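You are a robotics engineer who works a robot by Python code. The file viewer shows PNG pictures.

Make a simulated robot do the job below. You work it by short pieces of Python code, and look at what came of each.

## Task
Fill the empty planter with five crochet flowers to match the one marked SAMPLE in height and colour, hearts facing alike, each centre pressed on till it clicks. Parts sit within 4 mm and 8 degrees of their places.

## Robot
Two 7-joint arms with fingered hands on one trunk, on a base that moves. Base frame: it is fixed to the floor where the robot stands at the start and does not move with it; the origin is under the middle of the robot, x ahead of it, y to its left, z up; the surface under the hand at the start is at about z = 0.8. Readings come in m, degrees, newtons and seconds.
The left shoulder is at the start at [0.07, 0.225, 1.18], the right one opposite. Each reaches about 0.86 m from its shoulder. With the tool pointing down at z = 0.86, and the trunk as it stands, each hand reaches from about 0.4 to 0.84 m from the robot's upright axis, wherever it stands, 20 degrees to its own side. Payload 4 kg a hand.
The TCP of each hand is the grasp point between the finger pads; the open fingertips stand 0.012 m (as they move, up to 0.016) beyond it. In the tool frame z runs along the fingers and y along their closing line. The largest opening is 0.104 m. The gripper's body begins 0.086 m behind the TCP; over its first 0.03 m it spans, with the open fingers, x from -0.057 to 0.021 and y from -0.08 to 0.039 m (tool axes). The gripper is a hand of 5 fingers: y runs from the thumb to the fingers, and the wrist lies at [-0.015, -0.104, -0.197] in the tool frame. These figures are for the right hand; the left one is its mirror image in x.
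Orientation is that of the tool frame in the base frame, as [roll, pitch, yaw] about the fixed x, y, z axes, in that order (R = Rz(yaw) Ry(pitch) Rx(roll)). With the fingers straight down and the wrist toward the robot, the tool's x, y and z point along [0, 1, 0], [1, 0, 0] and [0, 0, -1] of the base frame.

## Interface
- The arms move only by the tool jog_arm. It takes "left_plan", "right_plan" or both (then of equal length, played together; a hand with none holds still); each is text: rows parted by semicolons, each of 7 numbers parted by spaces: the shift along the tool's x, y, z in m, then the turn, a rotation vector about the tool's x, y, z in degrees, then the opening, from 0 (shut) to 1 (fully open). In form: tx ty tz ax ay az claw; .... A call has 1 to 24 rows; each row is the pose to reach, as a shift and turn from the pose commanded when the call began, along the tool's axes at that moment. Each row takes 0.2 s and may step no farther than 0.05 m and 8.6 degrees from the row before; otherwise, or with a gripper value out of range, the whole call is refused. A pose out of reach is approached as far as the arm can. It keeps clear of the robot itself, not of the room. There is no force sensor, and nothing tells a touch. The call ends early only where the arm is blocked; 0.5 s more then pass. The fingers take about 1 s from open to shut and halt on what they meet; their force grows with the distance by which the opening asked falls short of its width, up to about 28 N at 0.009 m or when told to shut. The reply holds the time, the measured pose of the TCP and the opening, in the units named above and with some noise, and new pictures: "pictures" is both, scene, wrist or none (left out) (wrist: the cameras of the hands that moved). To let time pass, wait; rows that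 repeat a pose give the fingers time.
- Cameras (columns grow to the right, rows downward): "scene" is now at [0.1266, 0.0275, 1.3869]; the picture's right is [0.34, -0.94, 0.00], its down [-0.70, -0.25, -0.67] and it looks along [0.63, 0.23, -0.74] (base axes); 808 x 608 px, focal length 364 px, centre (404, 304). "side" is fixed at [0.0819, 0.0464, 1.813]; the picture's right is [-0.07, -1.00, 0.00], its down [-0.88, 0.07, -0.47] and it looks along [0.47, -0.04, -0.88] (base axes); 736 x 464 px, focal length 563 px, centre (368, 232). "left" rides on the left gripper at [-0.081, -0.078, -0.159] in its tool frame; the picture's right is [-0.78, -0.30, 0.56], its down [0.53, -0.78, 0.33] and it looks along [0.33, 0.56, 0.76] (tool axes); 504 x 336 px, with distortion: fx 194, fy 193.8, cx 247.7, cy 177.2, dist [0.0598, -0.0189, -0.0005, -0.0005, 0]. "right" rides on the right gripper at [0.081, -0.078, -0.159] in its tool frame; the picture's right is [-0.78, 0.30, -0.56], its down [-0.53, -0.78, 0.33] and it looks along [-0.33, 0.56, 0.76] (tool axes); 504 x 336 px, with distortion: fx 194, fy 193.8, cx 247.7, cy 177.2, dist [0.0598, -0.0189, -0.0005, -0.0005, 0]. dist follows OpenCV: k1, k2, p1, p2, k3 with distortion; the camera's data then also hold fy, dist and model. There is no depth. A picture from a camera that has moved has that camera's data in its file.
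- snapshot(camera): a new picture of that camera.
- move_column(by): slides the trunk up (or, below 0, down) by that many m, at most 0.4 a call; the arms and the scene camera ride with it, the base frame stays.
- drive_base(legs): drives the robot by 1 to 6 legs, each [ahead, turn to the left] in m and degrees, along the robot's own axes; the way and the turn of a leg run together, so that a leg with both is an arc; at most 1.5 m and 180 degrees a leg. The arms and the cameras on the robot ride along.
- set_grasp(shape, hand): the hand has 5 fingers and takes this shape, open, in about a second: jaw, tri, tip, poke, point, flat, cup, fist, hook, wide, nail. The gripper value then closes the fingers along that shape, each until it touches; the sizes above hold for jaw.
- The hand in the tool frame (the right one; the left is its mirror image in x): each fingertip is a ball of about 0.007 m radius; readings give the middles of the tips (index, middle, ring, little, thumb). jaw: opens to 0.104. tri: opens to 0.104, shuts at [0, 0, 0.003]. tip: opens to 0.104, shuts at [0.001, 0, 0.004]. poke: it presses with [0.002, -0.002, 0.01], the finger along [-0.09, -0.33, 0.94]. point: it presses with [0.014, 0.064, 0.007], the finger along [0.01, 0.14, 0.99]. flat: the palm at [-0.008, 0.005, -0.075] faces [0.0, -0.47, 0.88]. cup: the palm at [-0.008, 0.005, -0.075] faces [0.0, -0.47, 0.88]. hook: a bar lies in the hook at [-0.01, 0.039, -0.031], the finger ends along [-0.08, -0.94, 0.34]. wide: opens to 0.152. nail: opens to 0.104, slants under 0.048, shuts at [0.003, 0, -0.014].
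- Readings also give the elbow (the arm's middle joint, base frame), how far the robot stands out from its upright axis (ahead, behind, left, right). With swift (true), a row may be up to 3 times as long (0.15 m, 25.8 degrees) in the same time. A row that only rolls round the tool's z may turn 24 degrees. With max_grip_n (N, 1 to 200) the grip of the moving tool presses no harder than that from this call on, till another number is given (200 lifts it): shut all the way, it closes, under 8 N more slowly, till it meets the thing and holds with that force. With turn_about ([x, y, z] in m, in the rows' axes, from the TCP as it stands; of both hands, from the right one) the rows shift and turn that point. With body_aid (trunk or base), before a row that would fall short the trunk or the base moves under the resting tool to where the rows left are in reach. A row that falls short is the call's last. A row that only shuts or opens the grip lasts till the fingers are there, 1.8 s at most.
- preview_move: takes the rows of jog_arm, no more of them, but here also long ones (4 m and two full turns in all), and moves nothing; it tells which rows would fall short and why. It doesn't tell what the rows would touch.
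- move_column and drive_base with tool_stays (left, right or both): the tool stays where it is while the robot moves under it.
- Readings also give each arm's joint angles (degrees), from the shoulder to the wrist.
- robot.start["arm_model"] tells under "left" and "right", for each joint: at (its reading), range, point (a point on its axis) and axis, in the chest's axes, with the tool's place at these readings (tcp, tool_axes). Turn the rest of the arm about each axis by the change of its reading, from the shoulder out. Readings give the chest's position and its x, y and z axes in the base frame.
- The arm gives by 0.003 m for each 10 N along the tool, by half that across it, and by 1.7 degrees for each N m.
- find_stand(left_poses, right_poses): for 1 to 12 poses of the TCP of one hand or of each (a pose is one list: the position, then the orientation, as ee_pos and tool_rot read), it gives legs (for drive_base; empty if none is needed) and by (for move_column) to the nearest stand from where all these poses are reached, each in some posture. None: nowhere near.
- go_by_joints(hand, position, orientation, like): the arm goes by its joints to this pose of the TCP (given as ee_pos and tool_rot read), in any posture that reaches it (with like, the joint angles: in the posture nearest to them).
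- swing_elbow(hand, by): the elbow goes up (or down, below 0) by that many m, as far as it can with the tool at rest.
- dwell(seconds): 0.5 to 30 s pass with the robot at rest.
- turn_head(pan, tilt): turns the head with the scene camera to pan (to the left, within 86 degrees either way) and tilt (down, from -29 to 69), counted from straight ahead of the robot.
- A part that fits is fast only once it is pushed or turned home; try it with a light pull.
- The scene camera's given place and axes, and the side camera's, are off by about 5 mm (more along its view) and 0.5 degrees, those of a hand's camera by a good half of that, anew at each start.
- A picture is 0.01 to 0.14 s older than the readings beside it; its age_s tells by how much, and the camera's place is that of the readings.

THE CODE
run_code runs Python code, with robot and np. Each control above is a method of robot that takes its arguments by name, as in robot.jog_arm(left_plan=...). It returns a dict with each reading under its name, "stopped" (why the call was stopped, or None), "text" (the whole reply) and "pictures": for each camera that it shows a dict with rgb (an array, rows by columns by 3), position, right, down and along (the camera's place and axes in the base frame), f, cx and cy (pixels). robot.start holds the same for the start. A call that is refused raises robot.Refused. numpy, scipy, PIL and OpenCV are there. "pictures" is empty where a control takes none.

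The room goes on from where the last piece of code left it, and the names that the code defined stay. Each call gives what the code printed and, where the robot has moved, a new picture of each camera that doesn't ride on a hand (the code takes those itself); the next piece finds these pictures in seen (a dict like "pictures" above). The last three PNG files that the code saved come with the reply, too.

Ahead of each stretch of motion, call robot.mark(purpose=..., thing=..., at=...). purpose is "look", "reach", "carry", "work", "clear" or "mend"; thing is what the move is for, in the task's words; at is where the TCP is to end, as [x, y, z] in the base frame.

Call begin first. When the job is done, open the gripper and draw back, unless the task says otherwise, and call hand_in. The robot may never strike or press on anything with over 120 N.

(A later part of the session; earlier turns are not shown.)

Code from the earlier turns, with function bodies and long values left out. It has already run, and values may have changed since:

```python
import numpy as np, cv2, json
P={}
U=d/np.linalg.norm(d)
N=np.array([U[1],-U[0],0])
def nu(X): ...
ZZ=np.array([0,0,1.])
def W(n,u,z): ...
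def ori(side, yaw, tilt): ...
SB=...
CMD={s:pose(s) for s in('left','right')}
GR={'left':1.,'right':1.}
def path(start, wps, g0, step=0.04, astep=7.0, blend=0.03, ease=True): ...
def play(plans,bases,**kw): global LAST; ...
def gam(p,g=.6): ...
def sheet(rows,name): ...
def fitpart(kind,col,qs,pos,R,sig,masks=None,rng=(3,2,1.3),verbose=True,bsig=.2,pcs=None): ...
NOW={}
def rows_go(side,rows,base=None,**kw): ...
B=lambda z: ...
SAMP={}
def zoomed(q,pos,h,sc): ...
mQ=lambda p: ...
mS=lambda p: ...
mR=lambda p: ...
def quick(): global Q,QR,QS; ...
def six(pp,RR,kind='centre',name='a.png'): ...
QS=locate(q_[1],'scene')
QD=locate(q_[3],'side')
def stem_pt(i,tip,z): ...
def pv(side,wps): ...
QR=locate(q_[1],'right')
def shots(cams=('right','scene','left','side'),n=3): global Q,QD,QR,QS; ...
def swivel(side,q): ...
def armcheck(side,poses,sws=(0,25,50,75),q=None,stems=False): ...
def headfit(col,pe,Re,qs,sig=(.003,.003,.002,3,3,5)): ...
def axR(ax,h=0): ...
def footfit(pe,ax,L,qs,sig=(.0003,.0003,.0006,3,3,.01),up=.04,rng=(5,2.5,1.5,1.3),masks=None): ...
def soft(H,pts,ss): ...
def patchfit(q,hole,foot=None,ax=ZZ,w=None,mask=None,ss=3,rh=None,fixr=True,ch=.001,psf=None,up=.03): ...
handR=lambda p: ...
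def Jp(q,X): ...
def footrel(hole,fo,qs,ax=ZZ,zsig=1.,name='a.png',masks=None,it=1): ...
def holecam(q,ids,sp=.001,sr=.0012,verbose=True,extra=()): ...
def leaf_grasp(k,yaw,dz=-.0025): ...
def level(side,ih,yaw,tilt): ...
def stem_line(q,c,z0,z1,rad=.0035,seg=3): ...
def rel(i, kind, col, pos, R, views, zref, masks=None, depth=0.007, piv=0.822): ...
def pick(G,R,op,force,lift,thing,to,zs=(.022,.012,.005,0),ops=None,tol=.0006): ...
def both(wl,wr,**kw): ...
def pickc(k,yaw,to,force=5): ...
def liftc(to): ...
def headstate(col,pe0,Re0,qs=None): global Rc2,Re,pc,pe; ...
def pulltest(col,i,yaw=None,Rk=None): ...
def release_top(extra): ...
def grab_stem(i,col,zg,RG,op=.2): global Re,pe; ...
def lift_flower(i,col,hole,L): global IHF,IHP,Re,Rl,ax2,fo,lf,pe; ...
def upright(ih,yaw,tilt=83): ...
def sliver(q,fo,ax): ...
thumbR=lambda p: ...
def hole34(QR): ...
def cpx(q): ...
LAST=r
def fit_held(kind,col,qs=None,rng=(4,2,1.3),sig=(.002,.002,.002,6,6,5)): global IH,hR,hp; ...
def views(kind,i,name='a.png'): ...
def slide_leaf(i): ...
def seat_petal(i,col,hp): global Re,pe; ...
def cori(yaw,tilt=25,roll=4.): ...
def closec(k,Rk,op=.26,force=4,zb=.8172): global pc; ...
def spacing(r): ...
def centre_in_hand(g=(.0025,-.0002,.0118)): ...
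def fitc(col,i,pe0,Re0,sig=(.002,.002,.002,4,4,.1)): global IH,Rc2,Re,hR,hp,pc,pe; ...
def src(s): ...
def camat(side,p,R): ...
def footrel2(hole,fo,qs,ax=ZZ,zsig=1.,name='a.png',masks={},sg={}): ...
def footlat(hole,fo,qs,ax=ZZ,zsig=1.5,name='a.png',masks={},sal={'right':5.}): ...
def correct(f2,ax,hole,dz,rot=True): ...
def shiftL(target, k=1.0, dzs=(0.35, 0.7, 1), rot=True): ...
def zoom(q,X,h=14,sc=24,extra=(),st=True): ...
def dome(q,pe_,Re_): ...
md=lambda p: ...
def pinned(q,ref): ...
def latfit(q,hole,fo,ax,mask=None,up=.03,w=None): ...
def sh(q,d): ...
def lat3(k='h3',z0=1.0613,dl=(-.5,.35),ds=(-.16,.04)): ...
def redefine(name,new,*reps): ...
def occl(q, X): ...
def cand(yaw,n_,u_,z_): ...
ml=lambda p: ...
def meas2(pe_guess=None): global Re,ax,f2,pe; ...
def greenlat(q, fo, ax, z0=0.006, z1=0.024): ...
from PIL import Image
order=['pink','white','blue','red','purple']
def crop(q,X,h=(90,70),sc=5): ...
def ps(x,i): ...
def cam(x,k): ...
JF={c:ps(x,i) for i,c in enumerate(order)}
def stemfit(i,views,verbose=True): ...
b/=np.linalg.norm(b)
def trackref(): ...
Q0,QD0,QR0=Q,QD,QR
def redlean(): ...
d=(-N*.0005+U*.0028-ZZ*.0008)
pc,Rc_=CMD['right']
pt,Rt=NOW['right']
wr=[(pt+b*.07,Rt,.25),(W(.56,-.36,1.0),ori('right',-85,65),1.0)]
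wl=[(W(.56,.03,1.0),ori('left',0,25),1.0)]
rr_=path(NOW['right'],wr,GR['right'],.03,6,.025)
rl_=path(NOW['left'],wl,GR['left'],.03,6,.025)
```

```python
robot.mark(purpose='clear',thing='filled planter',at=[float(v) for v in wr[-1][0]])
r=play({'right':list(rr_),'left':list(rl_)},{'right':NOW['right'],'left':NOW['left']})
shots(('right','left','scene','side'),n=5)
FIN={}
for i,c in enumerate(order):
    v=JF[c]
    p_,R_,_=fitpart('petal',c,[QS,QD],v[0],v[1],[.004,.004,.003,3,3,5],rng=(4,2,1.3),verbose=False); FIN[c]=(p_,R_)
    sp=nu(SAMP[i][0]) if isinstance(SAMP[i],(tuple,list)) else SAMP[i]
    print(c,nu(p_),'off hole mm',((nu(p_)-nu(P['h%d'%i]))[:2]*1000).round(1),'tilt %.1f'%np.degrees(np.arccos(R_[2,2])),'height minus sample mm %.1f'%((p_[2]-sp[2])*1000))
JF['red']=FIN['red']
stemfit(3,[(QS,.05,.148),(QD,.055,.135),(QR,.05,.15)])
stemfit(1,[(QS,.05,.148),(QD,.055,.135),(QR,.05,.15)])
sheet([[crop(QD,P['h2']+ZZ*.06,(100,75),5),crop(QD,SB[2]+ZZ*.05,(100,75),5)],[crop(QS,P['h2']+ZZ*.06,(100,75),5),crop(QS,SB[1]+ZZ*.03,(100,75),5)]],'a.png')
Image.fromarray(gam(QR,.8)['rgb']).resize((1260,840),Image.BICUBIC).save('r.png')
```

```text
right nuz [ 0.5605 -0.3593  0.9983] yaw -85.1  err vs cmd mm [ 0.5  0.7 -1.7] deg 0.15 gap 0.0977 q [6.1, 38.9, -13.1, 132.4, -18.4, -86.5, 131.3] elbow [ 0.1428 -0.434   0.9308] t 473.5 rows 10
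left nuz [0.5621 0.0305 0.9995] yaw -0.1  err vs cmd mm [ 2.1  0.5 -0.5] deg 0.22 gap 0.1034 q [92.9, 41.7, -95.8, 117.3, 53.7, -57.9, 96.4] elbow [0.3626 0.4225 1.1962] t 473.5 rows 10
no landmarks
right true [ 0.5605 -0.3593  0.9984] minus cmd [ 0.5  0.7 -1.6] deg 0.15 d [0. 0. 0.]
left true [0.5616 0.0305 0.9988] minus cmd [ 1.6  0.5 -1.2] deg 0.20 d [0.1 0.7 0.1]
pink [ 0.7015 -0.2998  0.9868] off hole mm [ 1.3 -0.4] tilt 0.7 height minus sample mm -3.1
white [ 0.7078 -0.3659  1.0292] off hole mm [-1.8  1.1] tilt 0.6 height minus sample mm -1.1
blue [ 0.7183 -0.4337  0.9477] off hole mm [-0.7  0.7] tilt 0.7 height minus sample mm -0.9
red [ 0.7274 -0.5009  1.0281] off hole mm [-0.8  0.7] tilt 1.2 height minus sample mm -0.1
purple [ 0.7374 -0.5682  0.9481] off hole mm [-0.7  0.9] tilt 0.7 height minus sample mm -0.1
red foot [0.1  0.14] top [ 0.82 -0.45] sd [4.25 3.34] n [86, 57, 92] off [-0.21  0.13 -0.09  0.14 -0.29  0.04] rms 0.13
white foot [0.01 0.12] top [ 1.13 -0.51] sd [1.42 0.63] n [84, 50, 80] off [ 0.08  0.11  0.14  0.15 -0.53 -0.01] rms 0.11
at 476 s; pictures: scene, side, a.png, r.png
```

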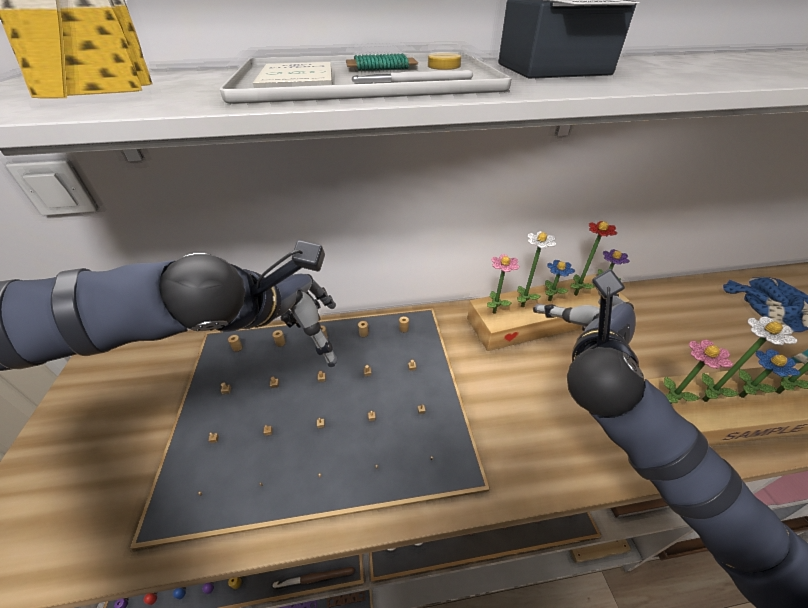

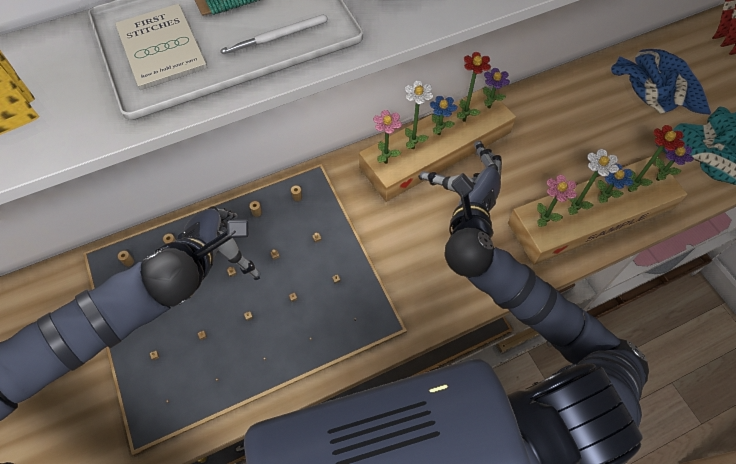

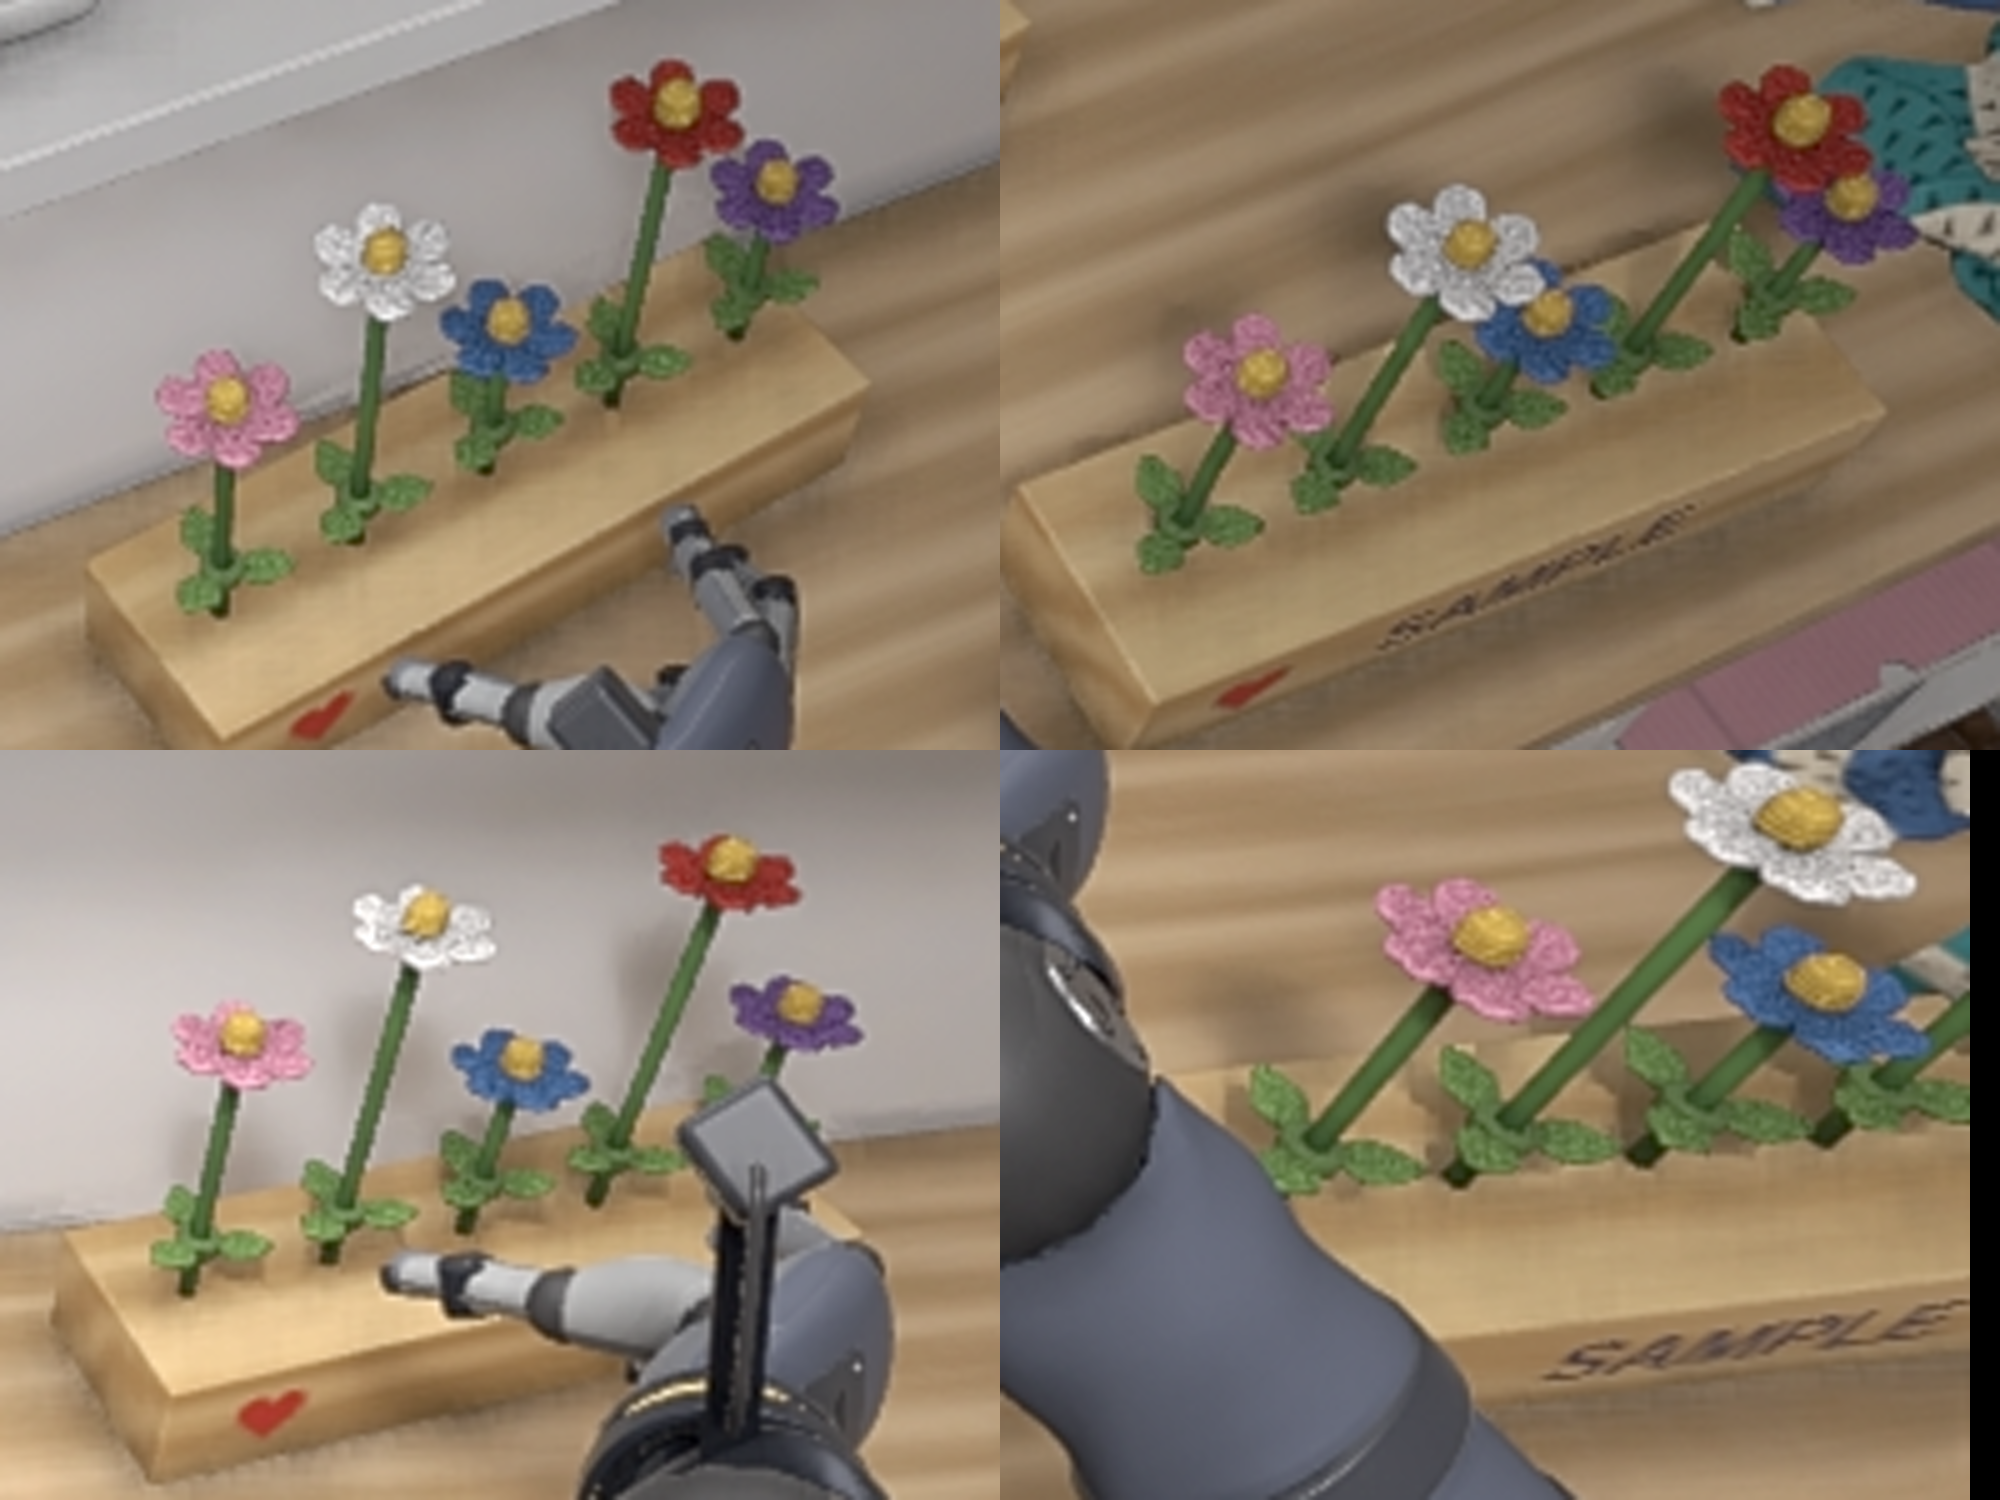

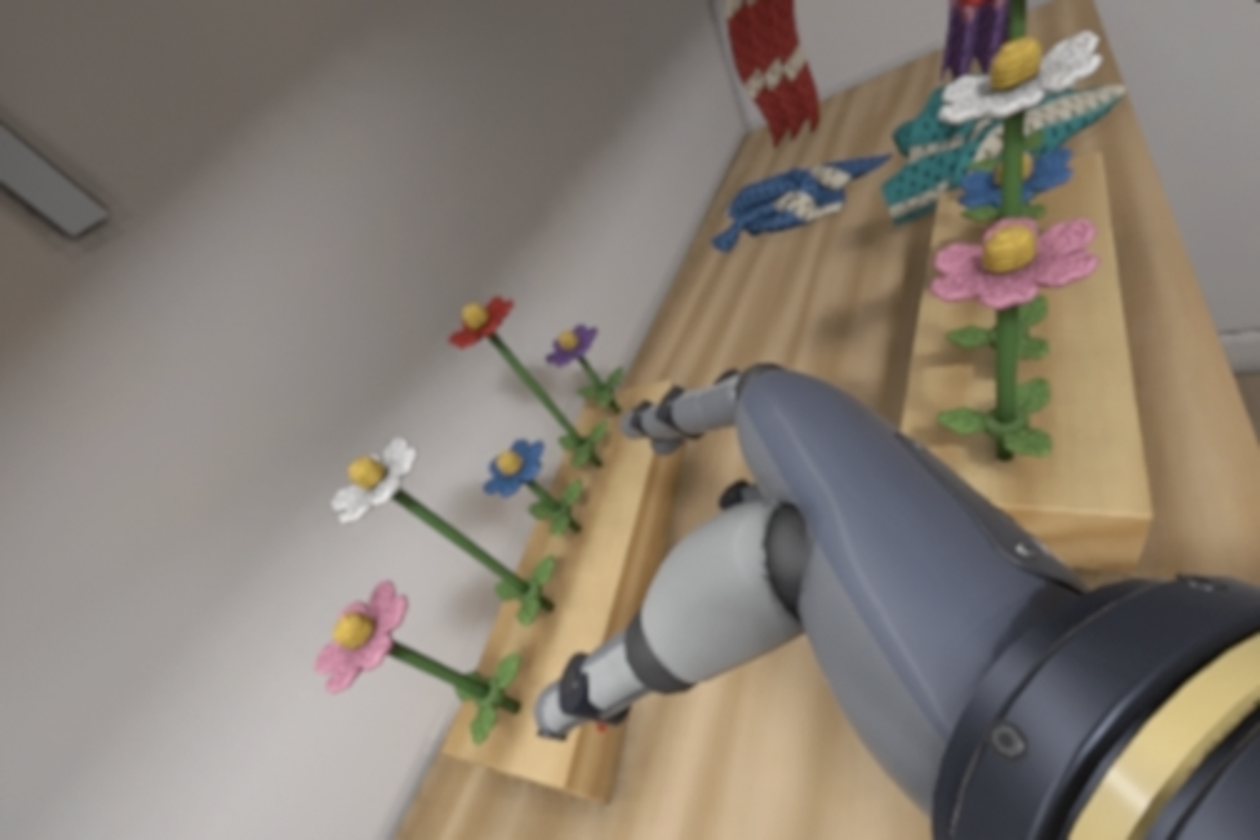

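Request:
hand_in()

```text
Handed in.
```

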